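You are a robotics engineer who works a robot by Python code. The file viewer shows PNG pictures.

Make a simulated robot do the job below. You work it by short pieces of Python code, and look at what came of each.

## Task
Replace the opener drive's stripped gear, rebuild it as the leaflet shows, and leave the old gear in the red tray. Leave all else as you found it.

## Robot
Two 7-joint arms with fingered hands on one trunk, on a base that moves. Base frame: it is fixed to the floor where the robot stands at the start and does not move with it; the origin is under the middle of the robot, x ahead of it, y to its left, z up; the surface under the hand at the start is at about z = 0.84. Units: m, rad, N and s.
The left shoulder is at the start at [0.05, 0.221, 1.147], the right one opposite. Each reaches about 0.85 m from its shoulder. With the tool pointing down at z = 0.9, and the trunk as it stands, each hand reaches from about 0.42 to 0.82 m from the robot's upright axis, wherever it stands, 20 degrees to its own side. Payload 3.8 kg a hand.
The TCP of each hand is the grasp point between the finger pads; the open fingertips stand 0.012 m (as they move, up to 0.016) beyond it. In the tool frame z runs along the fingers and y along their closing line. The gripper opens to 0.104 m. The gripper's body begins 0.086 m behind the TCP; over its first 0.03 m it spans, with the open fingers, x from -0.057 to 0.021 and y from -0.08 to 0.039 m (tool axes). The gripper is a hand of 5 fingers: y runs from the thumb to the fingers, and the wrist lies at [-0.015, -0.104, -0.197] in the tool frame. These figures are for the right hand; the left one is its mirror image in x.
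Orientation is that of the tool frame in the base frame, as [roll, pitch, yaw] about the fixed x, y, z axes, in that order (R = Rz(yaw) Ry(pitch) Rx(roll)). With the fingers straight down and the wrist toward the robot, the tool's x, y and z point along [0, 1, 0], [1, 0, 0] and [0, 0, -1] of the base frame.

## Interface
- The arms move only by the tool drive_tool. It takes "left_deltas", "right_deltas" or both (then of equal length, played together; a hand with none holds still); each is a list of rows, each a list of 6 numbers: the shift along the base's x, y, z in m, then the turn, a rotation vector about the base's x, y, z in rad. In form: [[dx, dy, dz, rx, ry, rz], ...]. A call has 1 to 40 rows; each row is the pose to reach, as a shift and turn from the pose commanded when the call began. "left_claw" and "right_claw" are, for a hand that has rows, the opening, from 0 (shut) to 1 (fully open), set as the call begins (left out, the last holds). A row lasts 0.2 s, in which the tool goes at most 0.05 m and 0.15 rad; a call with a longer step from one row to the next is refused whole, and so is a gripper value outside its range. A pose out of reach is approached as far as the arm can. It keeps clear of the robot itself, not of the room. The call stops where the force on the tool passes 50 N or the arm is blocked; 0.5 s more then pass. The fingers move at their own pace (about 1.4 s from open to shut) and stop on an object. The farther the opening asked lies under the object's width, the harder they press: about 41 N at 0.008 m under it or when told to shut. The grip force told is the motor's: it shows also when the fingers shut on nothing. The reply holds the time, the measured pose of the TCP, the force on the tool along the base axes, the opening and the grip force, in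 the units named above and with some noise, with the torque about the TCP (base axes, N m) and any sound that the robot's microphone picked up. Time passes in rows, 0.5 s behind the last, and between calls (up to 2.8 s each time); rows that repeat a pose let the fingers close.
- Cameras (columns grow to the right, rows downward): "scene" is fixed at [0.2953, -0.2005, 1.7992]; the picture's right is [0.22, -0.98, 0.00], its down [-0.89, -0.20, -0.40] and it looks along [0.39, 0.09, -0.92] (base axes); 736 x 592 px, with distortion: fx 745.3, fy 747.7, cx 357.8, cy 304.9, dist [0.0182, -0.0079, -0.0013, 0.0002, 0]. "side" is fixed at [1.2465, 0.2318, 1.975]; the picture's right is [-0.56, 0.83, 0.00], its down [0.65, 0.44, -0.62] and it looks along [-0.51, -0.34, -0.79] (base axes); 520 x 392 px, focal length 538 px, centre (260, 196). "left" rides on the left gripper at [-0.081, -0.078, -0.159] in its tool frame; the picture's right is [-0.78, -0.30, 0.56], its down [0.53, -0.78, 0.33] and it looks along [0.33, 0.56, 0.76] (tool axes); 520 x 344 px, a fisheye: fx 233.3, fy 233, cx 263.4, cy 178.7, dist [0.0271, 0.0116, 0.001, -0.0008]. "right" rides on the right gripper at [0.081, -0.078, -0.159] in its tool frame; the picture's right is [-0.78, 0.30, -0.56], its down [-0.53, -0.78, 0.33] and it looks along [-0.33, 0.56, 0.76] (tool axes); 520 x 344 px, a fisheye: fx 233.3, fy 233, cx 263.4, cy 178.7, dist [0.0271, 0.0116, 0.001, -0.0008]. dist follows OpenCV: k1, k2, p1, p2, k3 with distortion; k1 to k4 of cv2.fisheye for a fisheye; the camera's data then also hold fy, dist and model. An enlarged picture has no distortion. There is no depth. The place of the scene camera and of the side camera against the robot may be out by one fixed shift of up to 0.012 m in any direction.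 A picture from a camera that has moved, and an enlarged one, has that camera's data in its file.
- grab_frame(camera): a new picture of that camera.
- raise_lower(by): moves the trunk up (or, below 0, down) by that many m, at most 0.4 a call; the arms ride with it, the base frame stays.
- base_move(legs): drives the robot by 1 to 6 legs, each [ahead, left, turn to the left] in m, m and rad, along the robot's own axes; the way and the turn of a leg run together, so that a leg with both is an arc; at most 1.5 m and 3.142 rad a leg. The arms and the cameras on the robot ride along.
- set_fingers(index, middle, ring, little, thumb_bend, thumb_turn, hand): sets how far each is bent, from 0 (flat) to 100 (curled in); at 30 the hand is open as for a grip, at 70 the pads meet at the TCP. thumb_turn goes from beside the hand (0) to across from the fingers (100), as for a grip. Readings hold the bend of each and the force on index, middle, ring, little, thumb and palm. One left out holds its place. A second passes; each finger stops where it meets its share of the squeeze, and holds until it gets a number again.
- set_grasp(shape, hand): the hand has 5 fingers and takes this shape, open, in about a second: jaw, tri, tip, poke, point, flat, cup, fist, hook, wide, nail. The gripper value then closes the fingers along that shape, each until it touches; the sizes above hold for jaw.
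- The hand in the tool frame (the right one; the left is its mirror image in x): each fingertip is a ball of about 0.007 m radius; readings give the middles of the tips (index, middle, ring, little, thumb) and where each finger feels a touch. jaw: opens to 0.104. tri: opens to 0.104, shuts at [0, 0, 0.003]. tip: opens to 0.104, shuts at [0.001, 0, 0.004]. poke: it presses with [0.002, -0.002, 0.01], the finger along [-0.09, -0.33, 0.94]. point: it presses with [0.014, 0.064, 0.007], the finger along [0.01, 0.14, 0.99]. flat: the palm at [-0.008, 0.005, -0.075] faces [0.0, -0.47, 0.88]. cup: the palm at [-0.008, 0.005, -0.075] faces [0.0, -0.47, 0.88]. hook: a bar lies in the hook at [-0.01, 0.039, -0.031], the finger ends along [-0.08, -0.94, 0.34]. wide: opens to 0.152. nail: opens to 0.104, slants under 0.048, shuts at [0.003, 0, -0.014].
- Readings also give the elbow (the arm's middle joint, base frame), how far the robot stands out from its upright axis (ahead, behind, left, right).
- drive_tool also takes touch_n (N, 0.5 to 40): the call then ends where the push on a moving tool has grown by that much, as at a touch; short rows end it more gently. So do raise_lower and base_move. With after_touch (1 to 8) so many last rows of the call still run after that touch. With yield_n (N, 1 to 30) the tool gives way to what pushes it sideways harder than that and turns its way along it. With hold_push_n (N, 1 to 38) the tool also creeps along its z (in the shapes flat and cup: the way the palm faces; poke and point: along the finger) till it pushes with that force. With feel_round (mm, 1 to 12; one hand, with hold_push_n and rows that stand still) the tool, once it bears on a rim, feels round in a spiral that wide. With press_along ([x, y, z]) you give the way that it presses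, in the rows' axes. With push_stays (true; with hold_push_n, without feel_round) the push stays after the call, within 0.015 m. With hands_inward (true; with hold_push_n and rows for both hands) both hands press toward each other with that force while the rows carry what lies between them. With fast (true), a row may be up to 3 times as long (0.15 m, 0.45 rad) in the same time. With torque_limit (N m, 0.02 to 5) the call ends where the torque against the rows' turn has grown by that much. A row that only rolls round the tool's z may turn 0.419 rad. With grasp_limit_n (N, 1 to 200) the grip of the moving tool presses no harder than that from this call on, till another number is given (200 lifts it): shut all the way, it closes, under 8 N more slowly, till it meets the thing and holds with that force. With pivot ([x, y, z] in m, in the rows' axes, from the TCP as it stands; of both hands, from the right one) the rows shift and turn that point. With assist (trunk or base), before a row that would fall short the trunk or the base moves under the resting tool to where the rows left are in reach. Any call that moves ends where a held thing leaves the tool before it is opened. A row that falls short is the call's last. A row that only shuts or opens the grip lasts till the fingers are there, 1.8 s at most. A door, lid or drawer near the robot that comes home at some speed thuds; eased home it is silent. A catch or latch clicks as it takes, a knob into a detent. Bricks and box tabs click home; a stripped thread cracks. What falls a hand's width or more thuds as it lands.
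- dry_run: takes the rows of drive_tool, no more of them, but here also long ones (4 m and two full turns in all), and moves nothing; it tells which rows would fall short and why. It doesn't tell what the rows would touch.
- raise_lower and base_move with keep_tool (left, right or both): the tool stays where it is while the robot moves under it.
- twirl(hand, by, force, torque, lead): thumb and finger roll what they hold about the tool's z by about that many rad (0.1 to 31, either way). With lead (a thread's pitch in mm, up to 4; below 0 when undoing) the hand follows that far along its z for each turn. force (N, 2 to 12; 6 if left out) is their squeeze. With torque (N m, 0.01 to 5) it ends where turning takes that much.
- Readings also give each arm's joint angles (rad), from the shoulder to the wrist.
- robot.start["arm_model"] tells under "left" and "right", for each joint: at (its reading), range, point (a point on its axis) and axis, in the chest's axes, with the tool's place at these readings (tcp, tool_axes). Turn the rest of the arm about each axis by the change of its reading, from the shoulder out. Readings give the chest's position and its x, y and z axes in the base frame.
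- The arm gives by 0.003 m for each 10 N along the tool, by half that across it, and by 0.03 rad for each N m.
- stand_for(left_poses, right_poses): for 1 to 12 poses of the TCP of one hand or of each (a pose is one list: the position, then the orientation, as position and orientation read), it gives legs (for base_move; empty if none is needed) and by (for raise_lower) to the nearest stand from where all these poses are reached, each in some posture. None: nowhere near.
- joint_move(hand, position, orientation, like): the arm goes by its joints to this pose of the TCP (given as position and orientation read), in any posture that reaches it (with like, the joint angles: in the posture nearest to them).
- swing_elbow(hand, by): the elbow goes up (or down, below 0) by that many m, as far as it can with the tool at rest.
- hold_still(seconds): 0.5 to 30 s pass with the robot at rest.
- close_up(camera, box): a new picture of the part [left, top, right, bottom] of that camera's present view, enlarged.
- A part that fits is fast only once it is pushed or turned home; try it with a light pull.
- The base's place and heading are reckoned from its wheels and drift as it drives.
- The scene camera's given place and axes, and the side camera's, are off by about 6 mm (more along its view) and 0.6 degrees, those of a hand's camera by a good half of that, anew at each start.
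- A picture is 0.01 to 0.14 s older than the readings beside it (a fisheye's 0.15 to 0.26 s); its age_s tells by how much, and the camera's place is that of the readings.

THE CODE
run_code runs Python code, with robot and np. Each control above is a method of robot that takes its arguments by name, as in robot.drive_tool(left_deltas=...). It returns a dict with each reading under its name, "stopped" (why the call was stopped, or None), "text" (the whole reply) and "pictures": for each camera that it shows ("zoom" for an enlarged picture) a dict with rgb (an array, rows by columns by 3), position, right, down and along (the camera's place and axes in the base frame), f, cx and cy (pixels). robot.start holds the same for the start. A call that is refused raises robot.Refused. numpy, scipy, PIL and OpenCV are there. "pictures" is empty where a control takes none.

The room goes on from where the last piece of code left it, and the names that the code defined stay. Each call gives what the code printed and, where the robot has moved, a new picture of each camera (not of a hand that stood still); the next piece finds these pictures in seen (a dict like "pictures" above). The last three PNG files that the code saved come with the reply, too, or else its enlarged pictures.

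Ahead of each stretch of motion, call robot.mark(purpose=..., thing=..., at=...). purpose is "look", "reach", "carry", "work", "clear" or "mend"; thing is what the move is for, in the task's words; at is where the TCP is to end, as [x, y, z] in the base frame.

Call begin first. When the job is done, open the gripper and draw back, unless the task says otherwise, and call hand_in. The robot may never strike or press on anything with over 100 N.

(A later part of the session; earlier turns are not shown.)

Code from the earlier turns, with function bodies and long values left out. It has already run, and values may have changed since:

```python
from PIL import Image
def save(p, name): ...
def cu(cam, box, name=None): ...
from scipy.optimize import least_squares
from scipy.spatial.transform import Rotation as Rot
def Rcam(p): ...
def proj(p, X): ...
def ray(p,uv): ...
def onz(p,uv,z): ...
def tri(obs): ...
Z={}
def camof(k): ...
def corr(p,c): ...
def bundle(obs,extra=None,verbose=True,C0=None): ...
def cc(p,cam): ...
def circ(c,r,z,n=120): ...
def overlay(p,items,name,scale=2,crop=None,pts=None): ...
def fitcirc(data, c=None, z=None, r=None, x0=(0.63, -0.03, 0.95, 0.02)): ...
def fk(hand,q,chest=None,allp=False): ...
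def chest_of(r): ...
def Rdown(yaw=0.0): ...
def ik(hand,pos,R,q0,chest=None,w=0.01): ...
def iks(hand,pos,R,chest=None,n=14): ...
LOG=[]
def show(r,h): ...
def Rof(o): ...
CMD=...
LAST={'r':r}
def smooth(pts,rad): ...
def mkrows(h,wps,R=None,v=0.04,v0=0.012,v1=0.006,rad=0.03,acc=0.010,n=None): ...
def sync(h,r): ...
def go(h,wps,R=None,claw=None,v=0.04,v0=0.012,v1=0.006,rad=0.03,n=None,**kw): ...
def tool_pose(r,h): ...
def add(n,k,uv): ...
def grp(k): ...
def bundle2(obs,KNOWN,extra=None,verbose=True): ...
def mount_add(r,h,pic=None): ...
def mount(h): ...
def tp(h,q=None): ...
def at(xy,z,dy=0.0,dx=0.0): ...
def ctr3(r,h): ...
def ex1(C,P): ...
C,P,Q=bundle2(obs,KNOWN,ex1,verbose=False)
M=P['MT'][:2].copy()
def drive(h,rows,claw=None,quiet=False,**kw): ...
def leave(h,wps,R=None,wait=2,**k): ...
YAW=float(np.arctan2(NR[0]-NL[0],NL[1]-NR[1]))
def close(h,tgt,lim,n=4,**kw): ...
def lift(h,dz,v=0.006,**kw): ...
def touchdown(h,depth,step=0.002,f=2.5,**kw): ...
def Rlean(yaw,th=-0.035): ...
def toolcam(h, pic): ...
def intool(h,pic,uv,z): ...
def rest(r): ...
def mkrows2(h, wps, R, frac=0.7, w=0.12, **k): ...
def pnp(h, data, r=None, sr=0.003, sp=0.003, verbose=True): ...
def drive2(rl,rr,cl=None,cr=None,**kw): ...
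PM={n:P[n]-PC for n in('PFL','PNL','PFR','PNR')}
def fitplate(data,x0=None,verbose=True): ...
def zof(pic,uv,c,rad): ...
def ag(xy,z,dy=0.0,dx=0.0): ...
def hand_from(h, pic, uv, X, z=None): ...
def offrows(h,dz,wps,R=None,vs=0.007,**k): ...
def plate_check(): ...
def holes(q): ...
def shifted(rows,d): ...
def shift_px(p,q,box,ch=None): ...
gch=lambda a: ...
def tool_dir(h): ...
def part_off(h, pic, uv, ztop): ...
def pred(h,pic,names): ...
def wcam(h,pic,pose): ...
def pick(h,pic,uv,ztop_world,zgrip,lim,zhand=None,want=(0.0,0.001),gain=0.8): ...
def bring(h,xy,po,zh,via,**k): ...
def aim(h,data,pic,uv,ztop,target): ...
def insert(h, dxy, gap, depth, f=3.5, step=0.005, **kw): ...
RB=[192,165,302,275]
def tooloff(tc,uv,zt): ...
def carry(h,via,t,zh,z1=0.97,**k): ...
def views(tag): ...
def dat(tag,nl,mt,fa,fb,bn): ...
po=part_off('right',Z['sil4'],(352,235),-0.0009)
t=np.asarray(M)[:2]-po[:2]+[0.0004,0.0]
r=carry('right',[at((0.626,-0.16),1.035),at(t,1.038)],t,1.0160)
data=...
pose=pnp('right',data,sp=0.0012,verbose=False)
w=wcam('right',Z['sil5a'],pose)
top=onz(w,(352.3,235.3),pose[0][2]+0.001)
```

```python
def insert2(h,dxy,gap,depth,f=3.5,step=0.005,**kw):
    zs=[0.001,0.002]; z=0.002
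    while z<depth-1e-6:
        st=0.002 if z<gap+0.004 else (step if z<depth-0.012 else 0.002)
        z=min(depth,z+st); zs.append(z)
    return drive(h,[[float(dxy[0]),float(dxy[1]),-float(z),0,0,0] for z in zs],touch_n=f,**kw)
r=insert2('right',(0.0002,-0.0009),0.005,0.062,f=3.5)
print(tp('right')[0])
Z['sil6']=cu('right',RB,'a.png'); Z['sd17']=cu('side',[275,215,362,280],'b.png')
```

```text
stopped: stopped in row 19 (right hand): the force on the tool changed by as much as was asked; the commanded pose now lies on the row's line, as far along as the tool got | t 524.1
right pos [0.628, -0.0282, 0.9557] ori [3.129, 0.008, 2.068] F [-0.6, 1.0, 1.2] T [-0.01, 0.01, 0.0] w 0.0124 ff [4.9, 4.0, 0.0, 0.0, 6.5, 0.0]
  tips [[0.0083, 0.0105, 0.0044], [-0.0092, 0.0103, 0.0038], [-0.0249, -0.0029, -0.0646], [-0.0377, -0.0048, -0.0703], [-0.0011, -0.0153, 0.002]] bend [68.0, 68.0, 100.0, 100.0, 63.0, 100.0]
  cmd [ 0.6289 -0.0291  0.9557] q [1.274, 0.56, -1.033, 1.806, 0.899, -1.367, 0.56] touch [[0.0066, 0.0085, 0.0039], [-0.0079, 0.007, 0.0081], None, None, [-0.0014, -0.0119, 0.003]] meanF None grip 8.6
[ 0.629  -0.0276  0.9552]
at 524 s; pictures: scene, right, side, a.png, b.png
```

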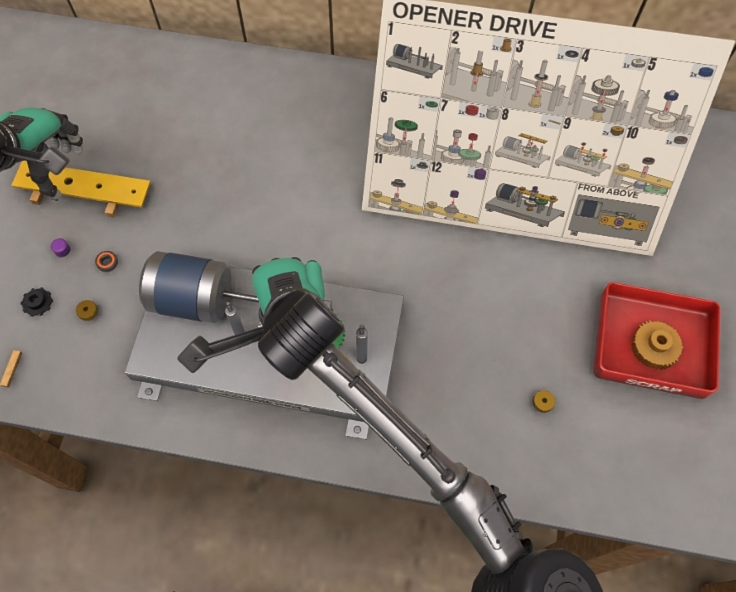

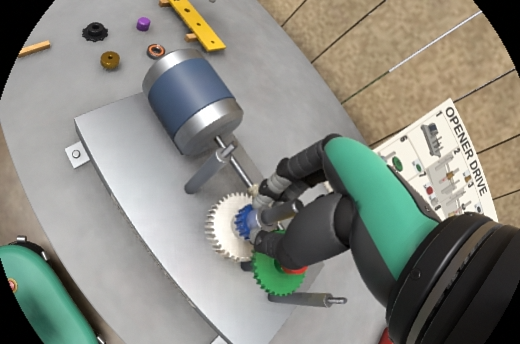

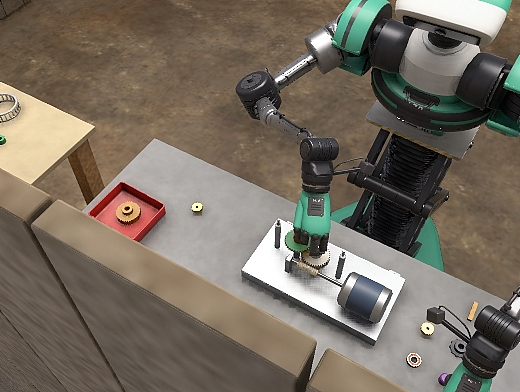

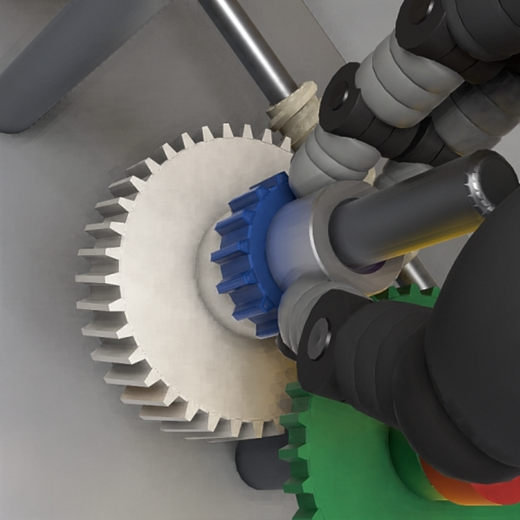

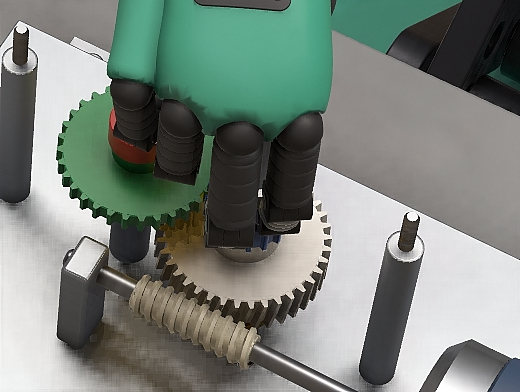

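```python
NUTR=np.array([0.6358,-0.3701])
robot.mark(purpose='clear',thing='silver spacer',at=[0.6358,-0.3701,0.885])
p0=CMD['right'][0].copy()
CMD['right'][0]=p0+[0,0,0.062]
r2=mkrows2('right',[at(p0[:2],1.036),at((0.630,-0.2),1.03),at(NUTR,0.96),at(NUTR,0.885)],Rdown(YAW),frac=0.8,v=0.04,v0=0.02,v1=0.004,rad=[0.016,0.06,0.05])
CMD['right'][0]=p0
rows=[[0,0,z,0,0,0] for z in (0.0005,0.001,0.002,0.008,0.022,0.042,0.062)]+[[a[0],a[1],a[2]+0.062]+a[3:] for a in r2]
print(np.round(np.array(rows)[:,:3]+p0,3).tolist())
r=drive('right',rows,claw=0.042); print(tp('right')[0])
Z['sc31']=cu('scene',[240,280,362,378],'a.png'); Z['sd18']=cu('side',[275,215,362,280],'b.png')
Z['pl20']=robot.grab_frame(camera='left')['pictures']['left']; save(Z['pl20'],'c.png')
print([k for k in Z if k.startswith('sc') or k.startswith('sd') or k.startswith('pl')])
```

```text
[[0.629, -0.029, 0.956], [0.629, -0.029, 0.957], [0.629, -0.029, 0.958], [0.629, -0.029, 0.964], [0.629, -0.029, 0.978], [0.629, -0.029, 0.998], [0.629, -0.029, 1.018], [0.629, -0.042, 1.035], [0.629, -0.076, 1.034], [0.629, -0.116, 1.033], [0.63, -0.155, 1.031], [0.63, -0.194, 1.026], [0.631, -0.233, 1.016], [0.632, -0.27, 1.001], [0.634, -0.306, 0.986], [0.635, -0.342, 0.969], [0.636, -0.365, 0.94], [0.636, -0.37, 0.912], [0.636, -0.37, 0.894], [0.636, -0.37, 0.885]]
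stopped: None | t 529.7
right pos [0.6351, -0.369, 0.8844] ori [-3.135, 0.004, 1.615] F [0.3, 0.3, -0.9] T [0.0, 0.0, 0.01] w 0.0431 ff [0.1, 0.1, 0.0, 0.0, 0.1, 0.1]
  tips [[0.0084, 0.0281, 0.0035], [-0.0094, 0.0281, 0.0042], [-0.025, -0.0073, -0.0564], [-0.0361, -0.0091, -0.0617], [-0.0002, -0.0288, 0.0036]] bend [54.0, 54.0, 95.0, 96.0, 53.0, 100.0]
  cmd [ 0.6358 -0.3701  0.885 ] q [0.897, 1.26, -0.791, 1.768, 1.089, -1.011, 0.435] touch None meanF None grip 0.1
[ 0.6355 -0.3693  0.8835]
['sc1', 'sc2', 'sd1', 'sc3', 'sc4', 'sc5', 'sd2', 'sd3', 'sc6', 'sc7', 'sd4', 'sd5', 'sc8', 'sc9', 'sd6', 'sc10', 'sc11', 'sc12', 'sc13', 'sc14', 'sc15', 'pl0', 'sc16', 'pl1', 'pl2', 'pl3', 'sd7', 'sc17', 'pl4', 'pl5', 'pl6', 'pl7', 'pl8', 'sd8', 'pl9', 'sc18', 'sd9', 'pl10', 'sc19', 'sc20', 'sc21', 'sc22', 'sc23', 'sd10', 'sc24', 'sd11', 'sc25', 'sc26', 'sd12', 'sc27', 'sd13', 'sc28', 'sd14', 'sd15', 'sc29', 'sd16', 'sc30', 'sd17', 'sc31', 'sd18', 'pl20']
at 530 s; pictures: scene, right, side, a.png, b.png, c.png
```

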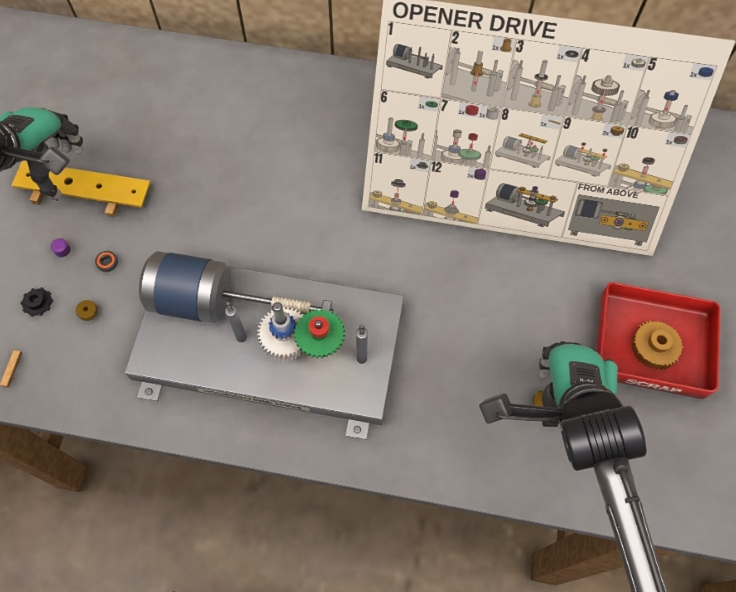

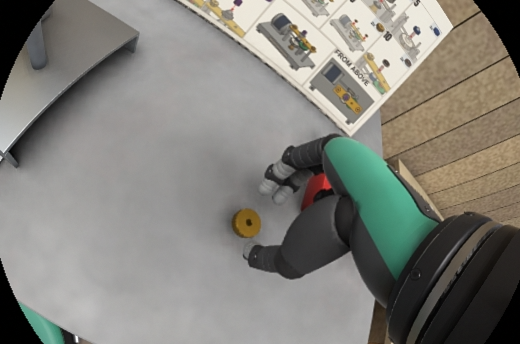

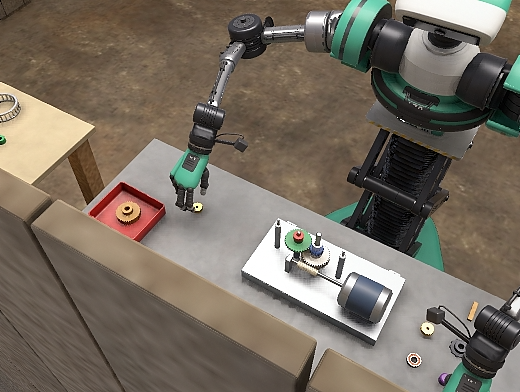

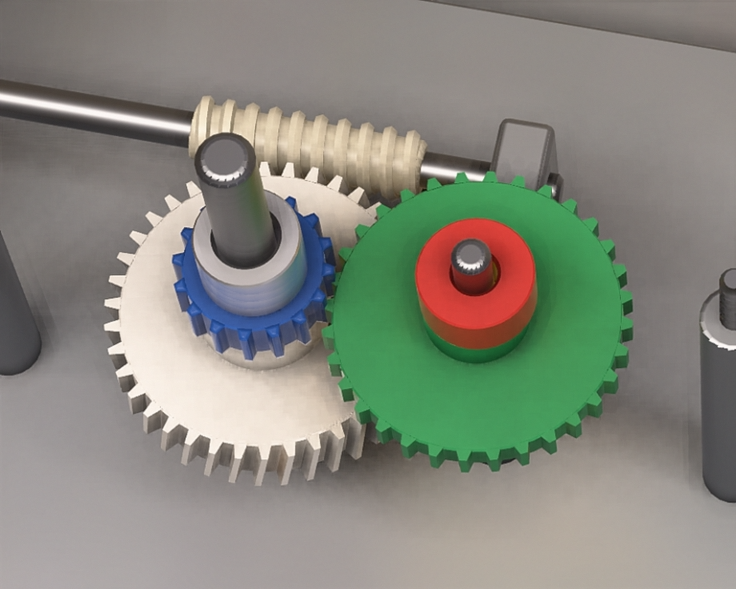

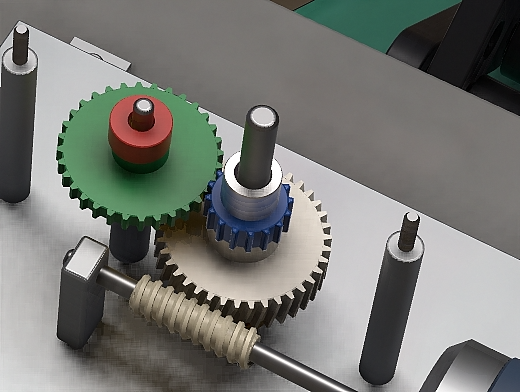

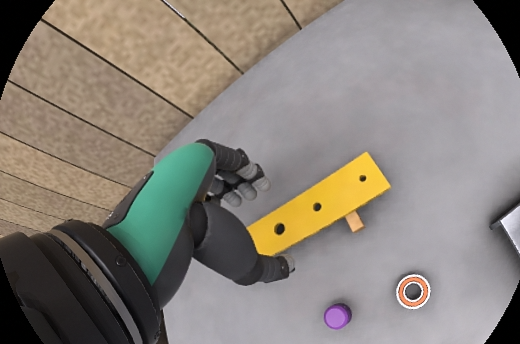

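```python
for k in ['sc17','sc18','sc19','sc20','sd7','sd8','sd9']: print(k,np.asarray(Z[k]['rgb']).shape,Z[k]['f'],Z[k]['cx'],Z[k]['cy'],np.round(Z[k]['along'],3))
print(Z['sc31']['f'],np.round(Z['sc31']['along'],3),Z['sd18']['f'],np.round(Z['sd18']['along'],3))
for r_ in LOG:
    if 330<r_['t']<358: print(r_['t'],r_['left_position'],r_['left_orientation'],r_['left_width'],r_['left_finger_force'],r_['left_force'],r_['left_finger forces'],r_['left_fingertips'],r_.get('left_touch'))
print(PM)
save(Z['sc19'],'a.png'); save(Z['sd9'],'b.png'); save(Z['pl6'],'c.png')
```

```text
sc17 (589, 736, 3) 4493.4 469.2 209.4 [ 0.392  0.089 -0.916]
sc18 (589, 736, 3) 4489.6 710.1 149.6 [ 0.392  0.089 -0.916]
sc19 (589, 736, 3) 2900.0 1387.3 676.4 [ 0.392  0.089 -0.916]
sc20 (589, 736, 3) 4489.6 710.1 149.6 [ 0.392  0.089 -0.916]
sd7 (392, 520, 3) 2543.3 9.7 4.7 [-0.511 -0.345 -0.787]
sd8 (392, 520, 3) 2543.3 9.7 75.6 [-0.511 -0.345 -0.787]
sd9 (392, 520, 3) 3218.7 -29.9 -70.0 [-0.511 -0.345 -0.787]
4489.6 [ 0.392  0.089 -0.916] 3218.7 [-0.511 -0.345 -0.787]
331.3 [0.6219, 0.2405, 1.0074] [3.138, -0.001, 1.623] 0.0432 0.1 [0.6, -0.2, -0.3] [0.0, 0.0, 0.0, 0.1, 0.1, 0.0] [[-0.0005, 0.03, 0.0039], [0.0084, -0.0044, -0.0466], [0.0254, -0.0072, -0.0549], [0.0358, -0.0077, -0.0625], [0.0002, -0.0317, 0.0045]] None
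332.2 [0.6219, 0.2405, 1.0074] [3.138, -0.001, 1.623] 0.0961 0.0 [-0.2, -0.1, -0.7] [0.0, 0.1, 0.0, 0.1, 0.0, 0.0] [[-0.0049, 0.0579, 0.0023], [0.0122, 0.0538, 0.0035], [0.0273, 0.0513, 0.0025], [0.0442, 0.0488, -0.0148], [-0.0003, -0.0591, 0.0023]] None
335.3 [0.6313, -0.0445, 0.9747] [3.123, 0.001, 1.623] 0.0599 0.1 [-0.2, 0.4, -0.4] [0.0, 0.1, 0.0, 0.0, 0.0, 0.1] [[-0.0061, 0.0371, 0.0039], [0.0115, 0.0364, 0.004], [0.0261, 0.038, 0.0001], [0.0416, 0.0392, -0.0118], [0.0, -0.0381, 0.0028]] None
336.3 [0.627, -0.0464, 0.9625] [3.123, 0.001, 1.623] 0.0599 0.1 [0.0, -0.7, -0.2] [0.0, 0.0, 0.1, 0.0, 0.0, 0.0] [[-0.0061, 0.0371, 0.0039], [0.0115, 0.0364, 0.004], [0.0261, 0.038, 0.0001], [0.0416, 0.0392, -0.0118], [0.0, -0.0381, 0.0028]] None
338.7 [0.6296, -0.047, 0.9604] [3.121, 0.001, 1.623] 0.0316 16.4 [3.2, -1.0, -0.3] [8.3, 3.7, 3.0, 2.0, 12.8, 0.0] [[-0.0059, 0.0212, 0.0038], [0.0113, 0.0215, 0.0037], [0.028, 0.0266, 0.0003], [0.0425, 0.0188, -0.0119], [0.0013, -0.0194, 0.0012]] [[-0.0057, 0.0203, -0.0032], [0.0119, 0.0203, -0.0022], [0.028, 0.0206, -0.002], [0.0464, 0.0205, -0.0044], [0.0009, -0.0219, -0.0143]]
341.0 [0.6272, -0.0462, 0.9676] [3.119, -0.002, 1.619] 0.057 0.1 [-0.2, -0.5, 0.8] [0.0, 0.1, 0.0, 0.1, 0.0, 0.0] [[-0.0063, 0.0347, 0.004], [0.011, 0.035, 0.0039], [0.0282, 0.0358, -0.0007], [0.0427, 0.0381, -0.0121], [-0.0005, -0.0351, 0.0032]] None
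343.2 [0.6274, -0.0459, 0.968] [3.12, -0.001, 1.619] 0.0391 12.7 [1.9, -0.2, -0.6] [7.3, 2.6, 1.6, 0.1, 9.9, 0.1] [[-0.0061, 0.0278, 0.0046], [0.0111, 0.0275, 0.0032], [0.0283, 0.0274, 0.0003], [0.0429, 0.0235, -0.012], [-0.0004, -0.0257, 0.0031]] [[-0.005, 0.0229, 0.0038], [0.0107, 0.0231, 0.0031], [0.0277, 0.023, 0.0023], None, [-0.0004, -0.0211, 0.0036]]
346.1 [0.6273, -0.0446, 1.0211] [3.121, 0.0, 1.621] 0.039 12.1 [-0.6, 0.0, -3.6] [7.2, 2.6, 0.1, 0.0, 9.9, 0.0] [[-0.0062, 0.0288, 0.0035], [0.011, 0.0289, 0.0046], [0.0279, 0.0255, -0.001], [0.0429, 0.0235, -0.012], [-0.0004, -0.0257, 0.0031]] [[-0.006, 0.0231, 0.0039], [0.0113, 0.023, 0.0041], None, None, [-0.0002, -0.0216, 0.0031]]
348.8 [0.6185, 0.1947, 1.0259] [3.122, 0.0, 1.62] 0.039 11.9 [0.1, -0.1, -3.2] [7.0, 2.5, 0.1, 0.0, 9.6, 0.0] [[-0.0072, 0.0272, 0.0036], [0.011, 0.0289, 0.0046], [0.0279, 0.0255, -0.001], [0.0429, 0.0235, -0.012], [-0.0004, -0.0257, 0.0031]] [[-0.0055, 0.0232, 0.0045], [0.0107, 0.023, 0.0037], None, None, [0.0005, -0.0214, 0.0035]]
349.7 [0.6184, 0.1945, 1.026] [3.12, 0.002, 1.621] 0.039 11.6 [-0.3, 0.3, -3.7] [6.9, 3.0, 0.1, 0.1, 9.8, 0.0] [[-0.0072, 0.0272, 0.0036], [0.011, 0.0289, 0.0046], [0.0279, 0.0255, -0.001], [0.0429, 0.0235, -0.012], [-0.0004, -0.0257, 0.0031]] [[-0.006, 0.0236, 0.0042], [0.0113, 0.023, 0.0044], None, None, [0.0004, -0.0213, 0.0034]]
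357.0 [0.6184, 0.1946, 1.026] [3.12, 0.002, 1.621] 0.0386 12.6 [0.7, 0.3, -3.0] [6.2, 3.6, 0.3, 0.0, 9.9, 0.0] [[-0.0072, 0.0272, 0.0036], [0.0112, 0.0272, 0.0032], [0.0279, 0.0255, -0.001], [0.0429, 0.0235, -0.012], [0.0004, -0.0271, 0.003]] [[-0.007, 0.0228, 0.0039], [0.0098, 0.0227, 0.0042], None, None, [-0.0002, -0.0208, 0.0028]]
{'PFL': array([ 0.0174,  0.1   , -0.    ]), 'PNL': array([-0.0266,  0.0976,  0.0001]), 'PFR': array([ 0.0264, -0.0978, -0.0001]), 'PNR': array([-0.0172, -0.0998,  0.    ]), 'HM': array([-0.0006,  0.019 ,  0.    ]), 'HI': array([ 0.0014, -0.028 ,  0.    ]), 'HR': array([ 0.0036, -0.081 ,  0.    ]), 'HL': array([-0.004,  0.081,  0.   ])}
at 530 s; pictures: a.png, b.png, c.png
```

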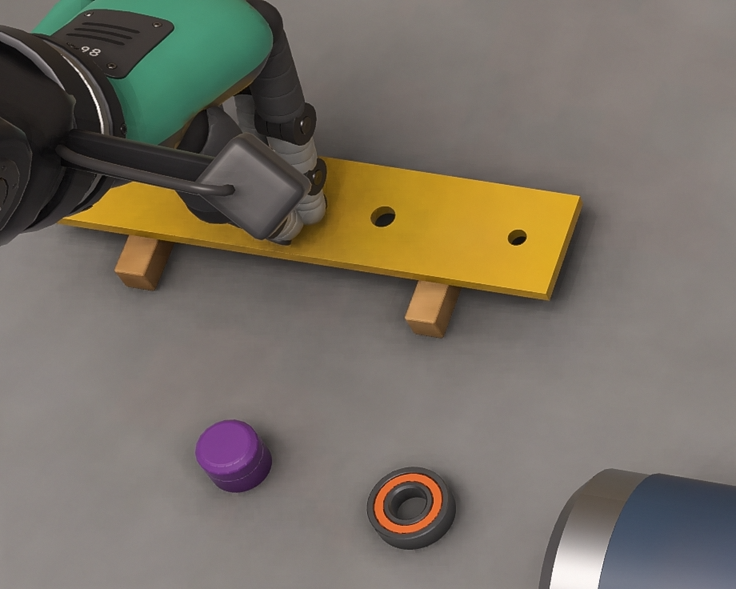

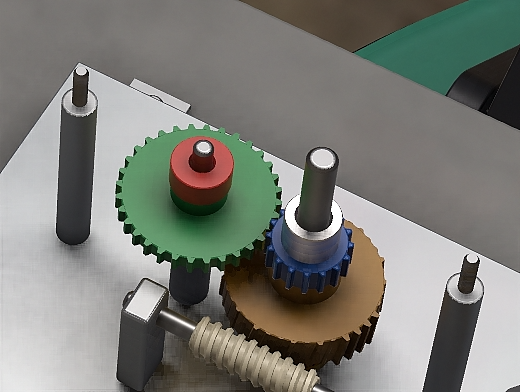

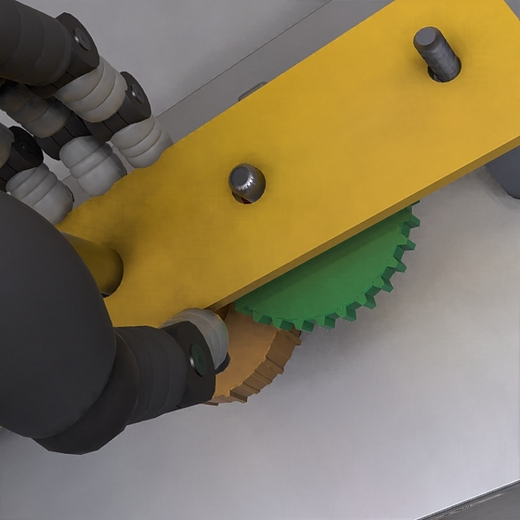

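```python
Z['sc32']=cu('scene',[0,120,170,256],'a.png')
Z['pl21']=cu('left',[235,135,405,305]); Image.fromarray(np.asarray(Z['pl21']['rgb']).astype(np.uint8)).resize((1040,1040),Image.BICUBIC).save('b.png')
Image.fromarray(np.asarray(Z['sc32']['rgb']).astype(np.uint8)).resize((1472,1178),Image.BICUBIC).save('a.png')
print(tp('left')[0],CMD['left'][0])
r=LAST['r']; show(r,'left'); print(r['left_joint angles'])
```

```text
[0.7983 0.3425 0.9045] [0.7985 0.3425 0.9037]
stopped: None | t 529.7
left pos [0.7986, 0.3436, 0.9049] ori [3.118, -0.001, 1.622] F [0.0, 0.0, -0.6] T [-0.02, 0.02, -0.01] w 0.0608 ff [0.1, 0.0, 0.1, 0.0, 0.0, 0.0]
  tips [[-0.0056, 0.0373, 0.0038], [0.0106, 0.0378, 0.005], [0.0283, 0.0388, 0.0003], [0.043, 0.0405, -0.0119], [0.0005, -0.0388, 0.0024]] bend [46.0, 46.0, 46.0, 46.0, 48.0, 100.0]
[1.812, 0.726, -1.922, 0.979, 1.546, -0.742, 0.396]
at 530 s; pictures: b.png, a.png
```

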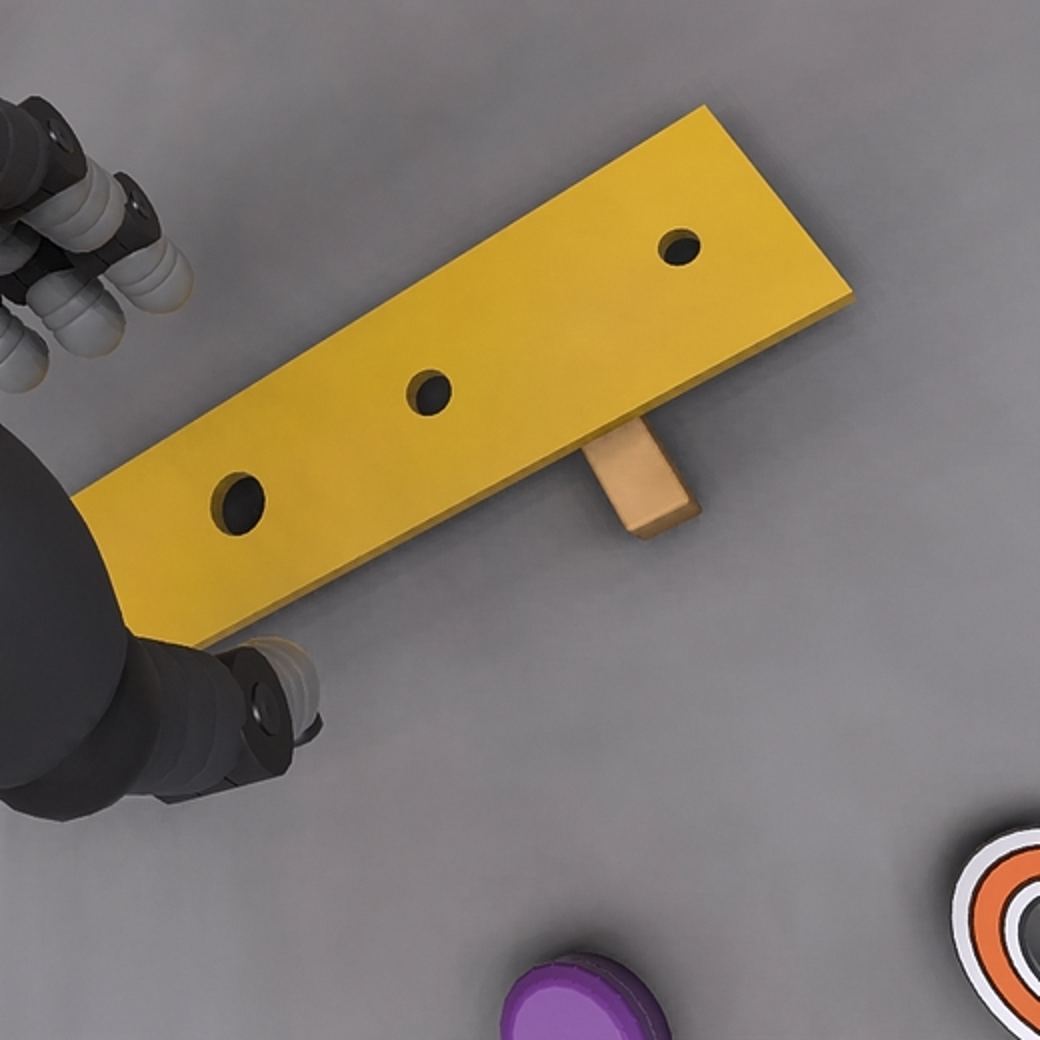

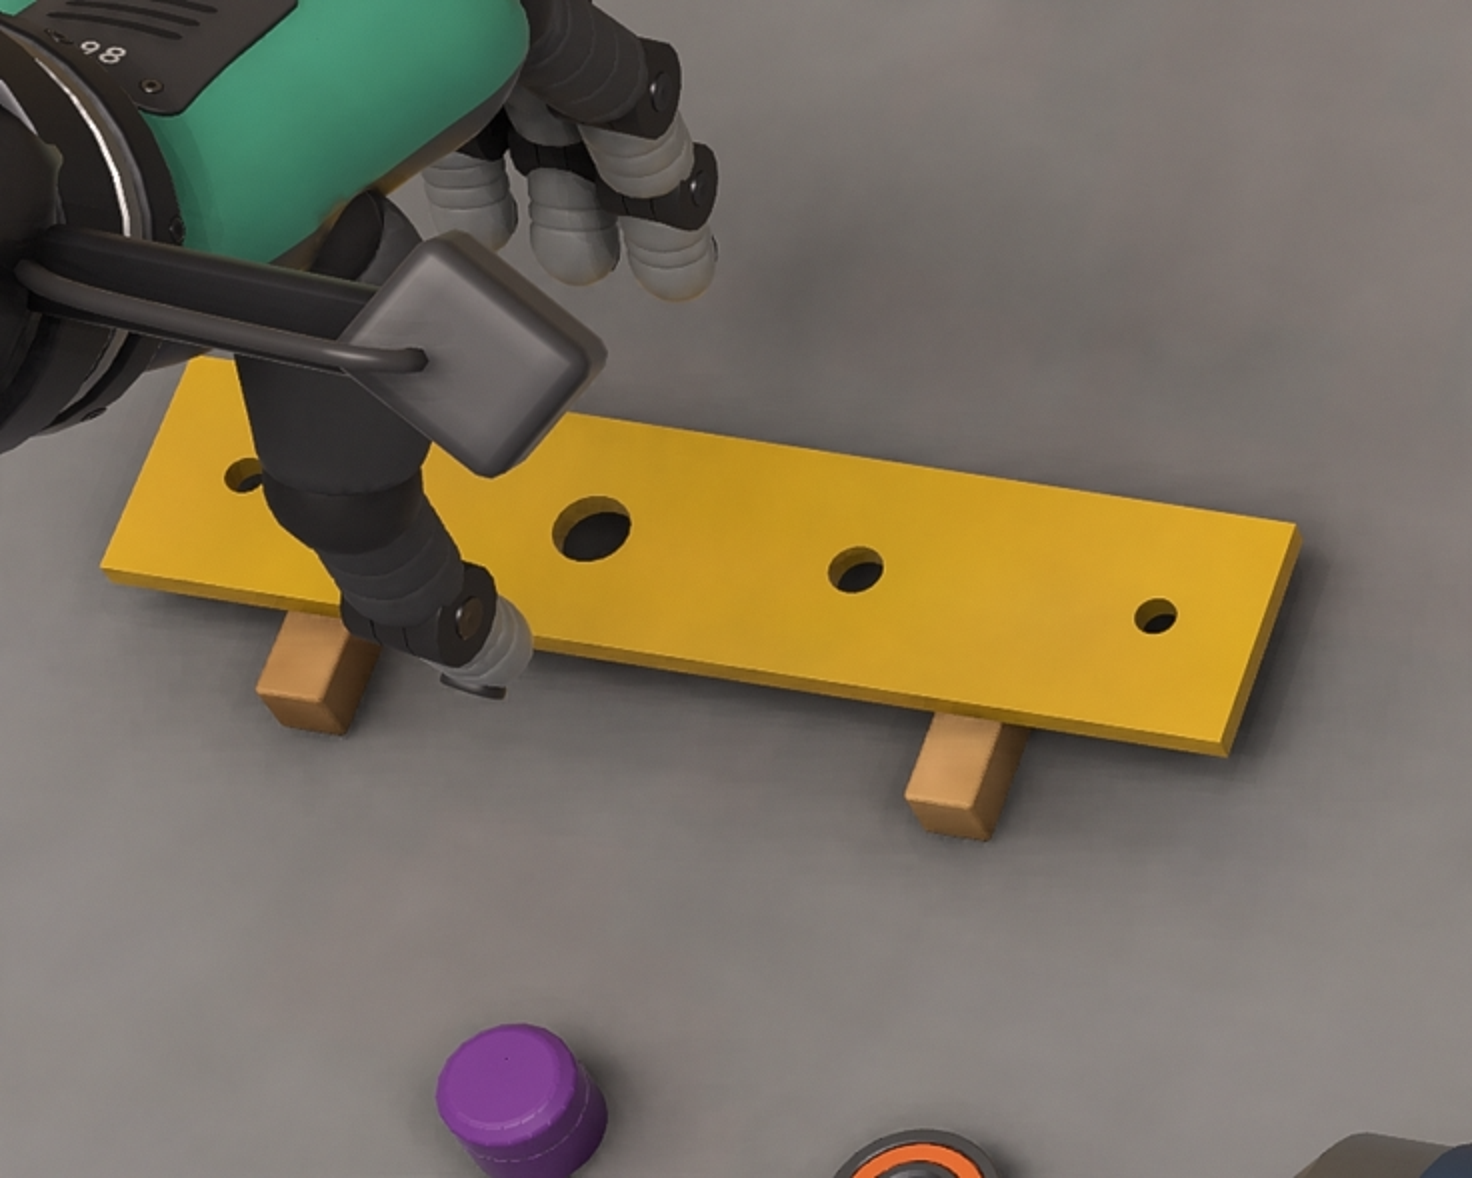

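```python
h2=lambda u,v:(u/2-0.25,v/2-0.25)
sc=cc(Z['sc32'],'scene')
ds=[(sc,'PNL',h2(102,567)),(sc,'PFR',h2(1296,524)),(sc,'PNR',h2(1222,743)),(sc,'HM',h2(592,528.5)),(sc,'HI',h2(856,569.5)),(sc,'HR',h2(1156,616))]
lf=wcam('left',Z['pl21'],(np.array([0.7985,0.3428,0.9043]),CMD['left'][1]))
dl=[(lf,'PFR',h2(705,105)),(lf,'PNR',h2(853,291)),(lf,'HR',h2(679,247)),(lf,'HI',h2(429,393)),(lf,'HM',h2(238,503.5))]
x0=np.r_[0.81,0.343,0.8545,0,0,0]
a=fitplate(ds,x0); b=fitplate(dl,x0); c_=fitplate(ds+dl,x0)
def fitflat(data,z):
    def res(v):
        Rp=Rot.from_euler('z',v[2]).as_matrix()
        return np.concatenate([proj(pic,np.r_[v[:2],z]+Rp@PM[n])[0]-uv for pic,n,uv in data])
    s=least_squares(res,[0.81,0.343,0],x_scale=0.001); print('flat',z,s.x,np.round(s.fun,1)); return s.x
for z in (0.854,0.8545): fitflat(ds,z); fitflat(dl,z)
print(tp('left')[1]@CMD['left'][1].T)
```

```text
plate [ 0.8091  0.3397  0.8551  0.0049 -0.014   0.0081] sd [0.0031 0.0034 0.0059 0.0137 0.0171 0.0077] res [-0.3  0.4 -0.4 -0.1 -0.4 -0.2  0.1 -0.6  0.5 -0.2  0.4  0.6]
plate [ 0.8076  0.3399  0.8558 -0.0159  0.0081  0.0018] sd [0.0004 0.0002 0.0008 0.0224 0.0354 0.009 ] res [ 0.  -0.2 -0.4 -0.1  0.5  0.3 -0.1 -0.1 -0.   0.1]
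plate [ 0.8087  0.3397  0.8552  0.0045 -0.0156  0.0063] sd [0.0002 0.0002 0.0004 0.0043 0.0145 0.0024] res [-0.8  0.9 -1.   1.1 -1.3  1.1 -0.5  0.2 -0.1  0.8 -0.3  1.8 -0.6 -1.  -1.  -1.4  0.5 -1.1  0.4 -2.2  0.  -2.1]
flat 0.854 [0.8096 0.3402 0.0072] [ 0.5  0.6 -0.5  0.3 -1.2 -0.9  0.6 -0.2  0.6 -0.   0.1  0.5]
flat 0.854 [0.8083 0.34   0.008 ] [-0.6  1.1 -1.3 -0.2  0.6  0.5  1.1 -0.6  1.2 -0.5]
flat 0.8545 [0.8093 0.3399 0.0071] [ 0.3  0.5 -0.4  0.3 -1.1 -0.9  0.5 -0.3  0.6 -0.   0.2  0.5]
flat 0.8545 [0.8081 0.3399 0.0079] [-0.5  0.9 -1.  -0.2  0.6  0.5  0.9 -0.5  0.8 -0.4]
[[ 1.     -0.0035 -0.0036]
 [ 0.0035  1.     -0.0011]
 [ 0.0036  0.0011  1.    ]]
at 530 s; pictures: none, as the robot has not moved
```

```python
for k in ['pl5','pl6','pl7','pl8','pl9','pl10']: print(k,np.asarray(Z[k]['rgb']).shape,round(Z[k]['f']),np.round(Z[k]['position'],4),np.round(tp('left',Z[k])[0],4),np.round(toolcam('left',Z[k])['along'],3))
def up2(p,name,s=2):
    a=np.asarray(p['rgb']).astype(np.uint8); Image.fromarray(a).resize((a.shape[1]*s,a.shape[0]*s),Image.BICUBIC).save(name)
up2(Z['pl7'],'a.png'); up2(Z['pl8'],'b.png'); up2(Z['pl9'],'c.png')
```

```text
pl5 (520, 520, 3) 511 [ 0.55   -0.1292  1.1258] [ 0.6269 -0.0456  0.9688] [0.336 0.552 0.764]
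pl6 (520, 520, 3) 765 [ 0.5498 -0.129   1.1246] [ 0.627  -0.045   0.9679] [0.336 0.552 0.764]
pl7 (520, 520, 3) 511 [ 0.5498 -0.129   1.1246] [ 0.627  -0.045   0.9679] [0.336 0.552 0.764]
pl8 (520, 520, 3) 765 [ 0.5504 -0.13    1.1783] [ 0.6274 -0.0464  1.0213] [0.336 0.552 0.764]
pl9 (520, 520, 3) 765 [0.5433 0.1132 1.1848] [0.6202 0.1969 1.0279] [0.336 0.552 0.764]
pl10 (520, 520, 3) 765 [0.7219 0.2588 1.0258] [0.7988 0.3423 0.8688] [0.336 0.552 0.764]
at 530 s; pictures: a.png, b.png, c.png
```

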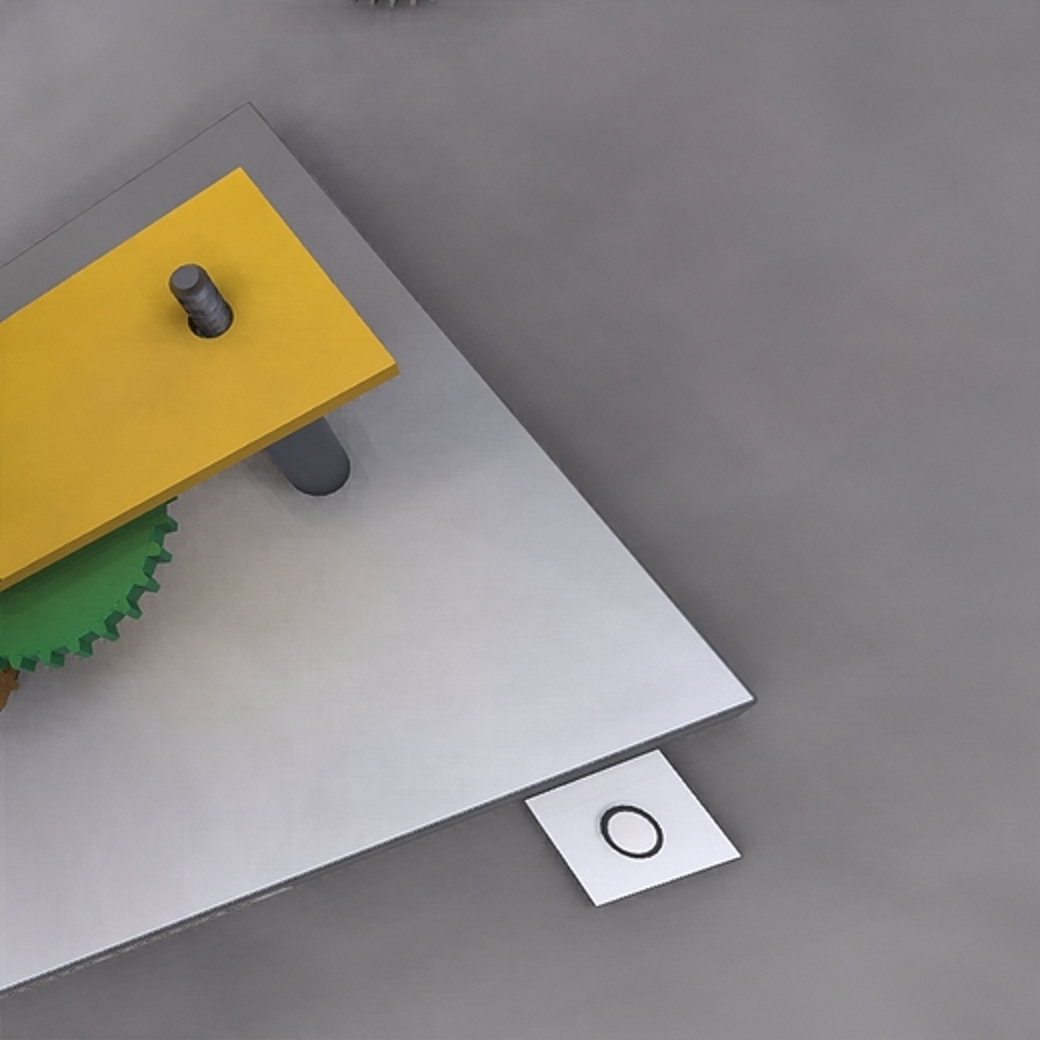

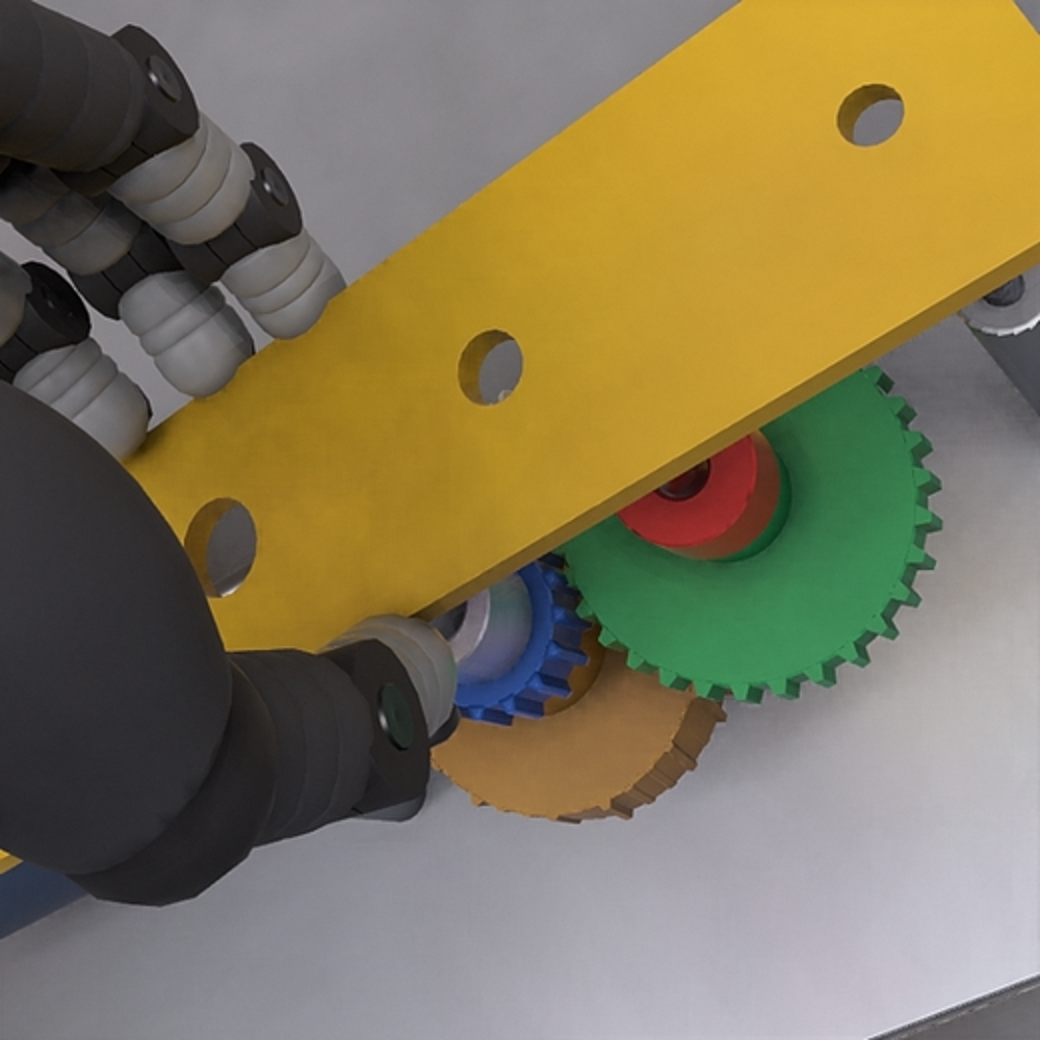

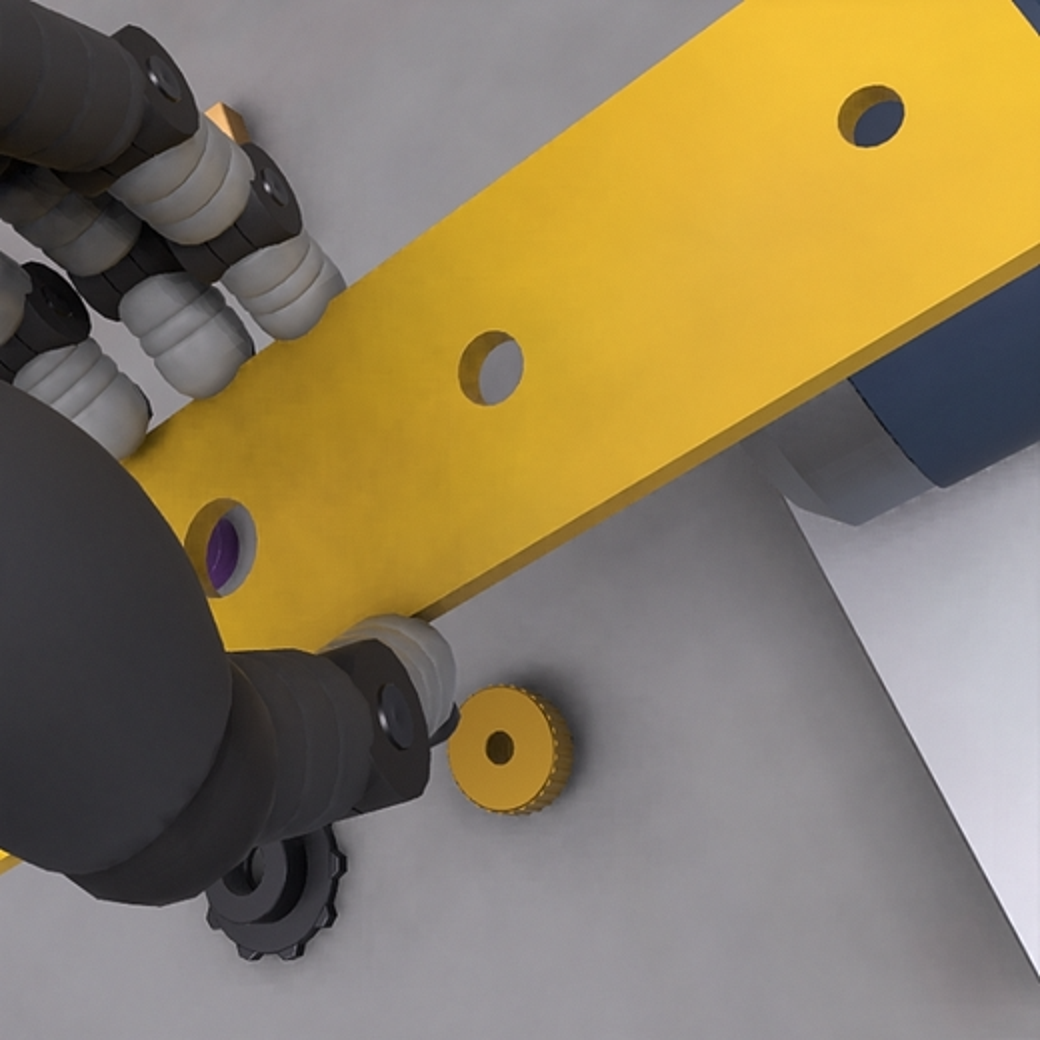

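```python
RP=Rlean(YAW,-0.02)
def plate_in_hand(data,R=RP,verbose=True):
    # plate pose relative to the TCP, in world axes for the hand orientation R
    return fitplate([(wcam('left',pic,(np.zeros(3),R)),n,uv) for pic,n,uv in data],np.r_[0,0,-0.002,0,0,0],verbose)
ref=plate_in_hand([(Z['pl8'],'HR',h2(870,114.5)),(Z['pl8'],'HI',h2(491,367.5)),(Z['pl8'],'HM',h2(221,548)),(Z['pl7'],'PFR',h2(240,167)),(Z['pl7'],'PNR',h2(396,363))])
RP2=Rlean(YAW+0.0075,-0.02)
tg=np.array([0.8085-0.001,0.3399+0.0008,0.8565])
robot.mark(purpose='reach',thing='yellow plate',at=tg.tolist())
rows=mkrows('left',[tg+[0,0,0.022],tg],RP2,v=0.014,v0=0.006,v1=0.002,acc=0.004,rad=0.012)
print(np.round(np.array(rows)[:,:3]+CMD['left'][0],4).tolist())
r=drive('left',rows+[rows[-1]]); print(tp('left')[0])
PB1=[225,150,365,290]; PB2=[325,115,455,290]
Z['pl22']=cu('left',PB1); Z['pl23']=cu('left',PB2); up2(Z['pl22'],'a.png'); up2(Z['pl23'],'b.png')
```

```text
plate [ 0.0005  0.0002 -0.0036 -0.0894  0.053  -0.0194] sd [0.0003 0.0001 0.0005 0.0121 0.0239 0.0067] res [ 4.6  6.3  0.8  1.6 -1.5 -1.6 -1.4 -4.9 -4.1 -4.2]
[[0.8008, 0.342, 0.8972], [0.8042, 0.3414, 0.8878], [0.8068, 0.3408, 0.876], [0.8075, 0.3407, 0.8664], [0.8075, 0.3407, 0.8599], [0.8075, 0.3407, 0.8565]]
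stopped: None | t 531.3
left pos [0.8076, 0.341, 0.8569] ori [3.124, -0.002, 1.629] F [-0.5, -0.3, 0.0] T [0.01, 0.02, 0.02] w 0.0608 ff [0.0, 0.1, 0.0, 0.1, 0.1, 0.0]
  tips [[-0.0056, 0.0373, 0.0038], [0.0106, 0.0378, 0.005], [0.0283, 0.0388, 0.0003], [0.043, 0.0405, -0.0119], [0.0005, -0.0388, 0.0024]] bend [46.0, 46.0, 46.0, 46.0, 48.0, 100.0]
  cmd [0.8075 0.3407 0.8565] q [1.7, 0.654, -1.894, 0.855, 1.553, -0.674, 0.367] touch None meanF None grip 0.1
[0.8077 0.3408 0.8579]
at 531 s; pictures: scene, left, side, a.png, b.png
```

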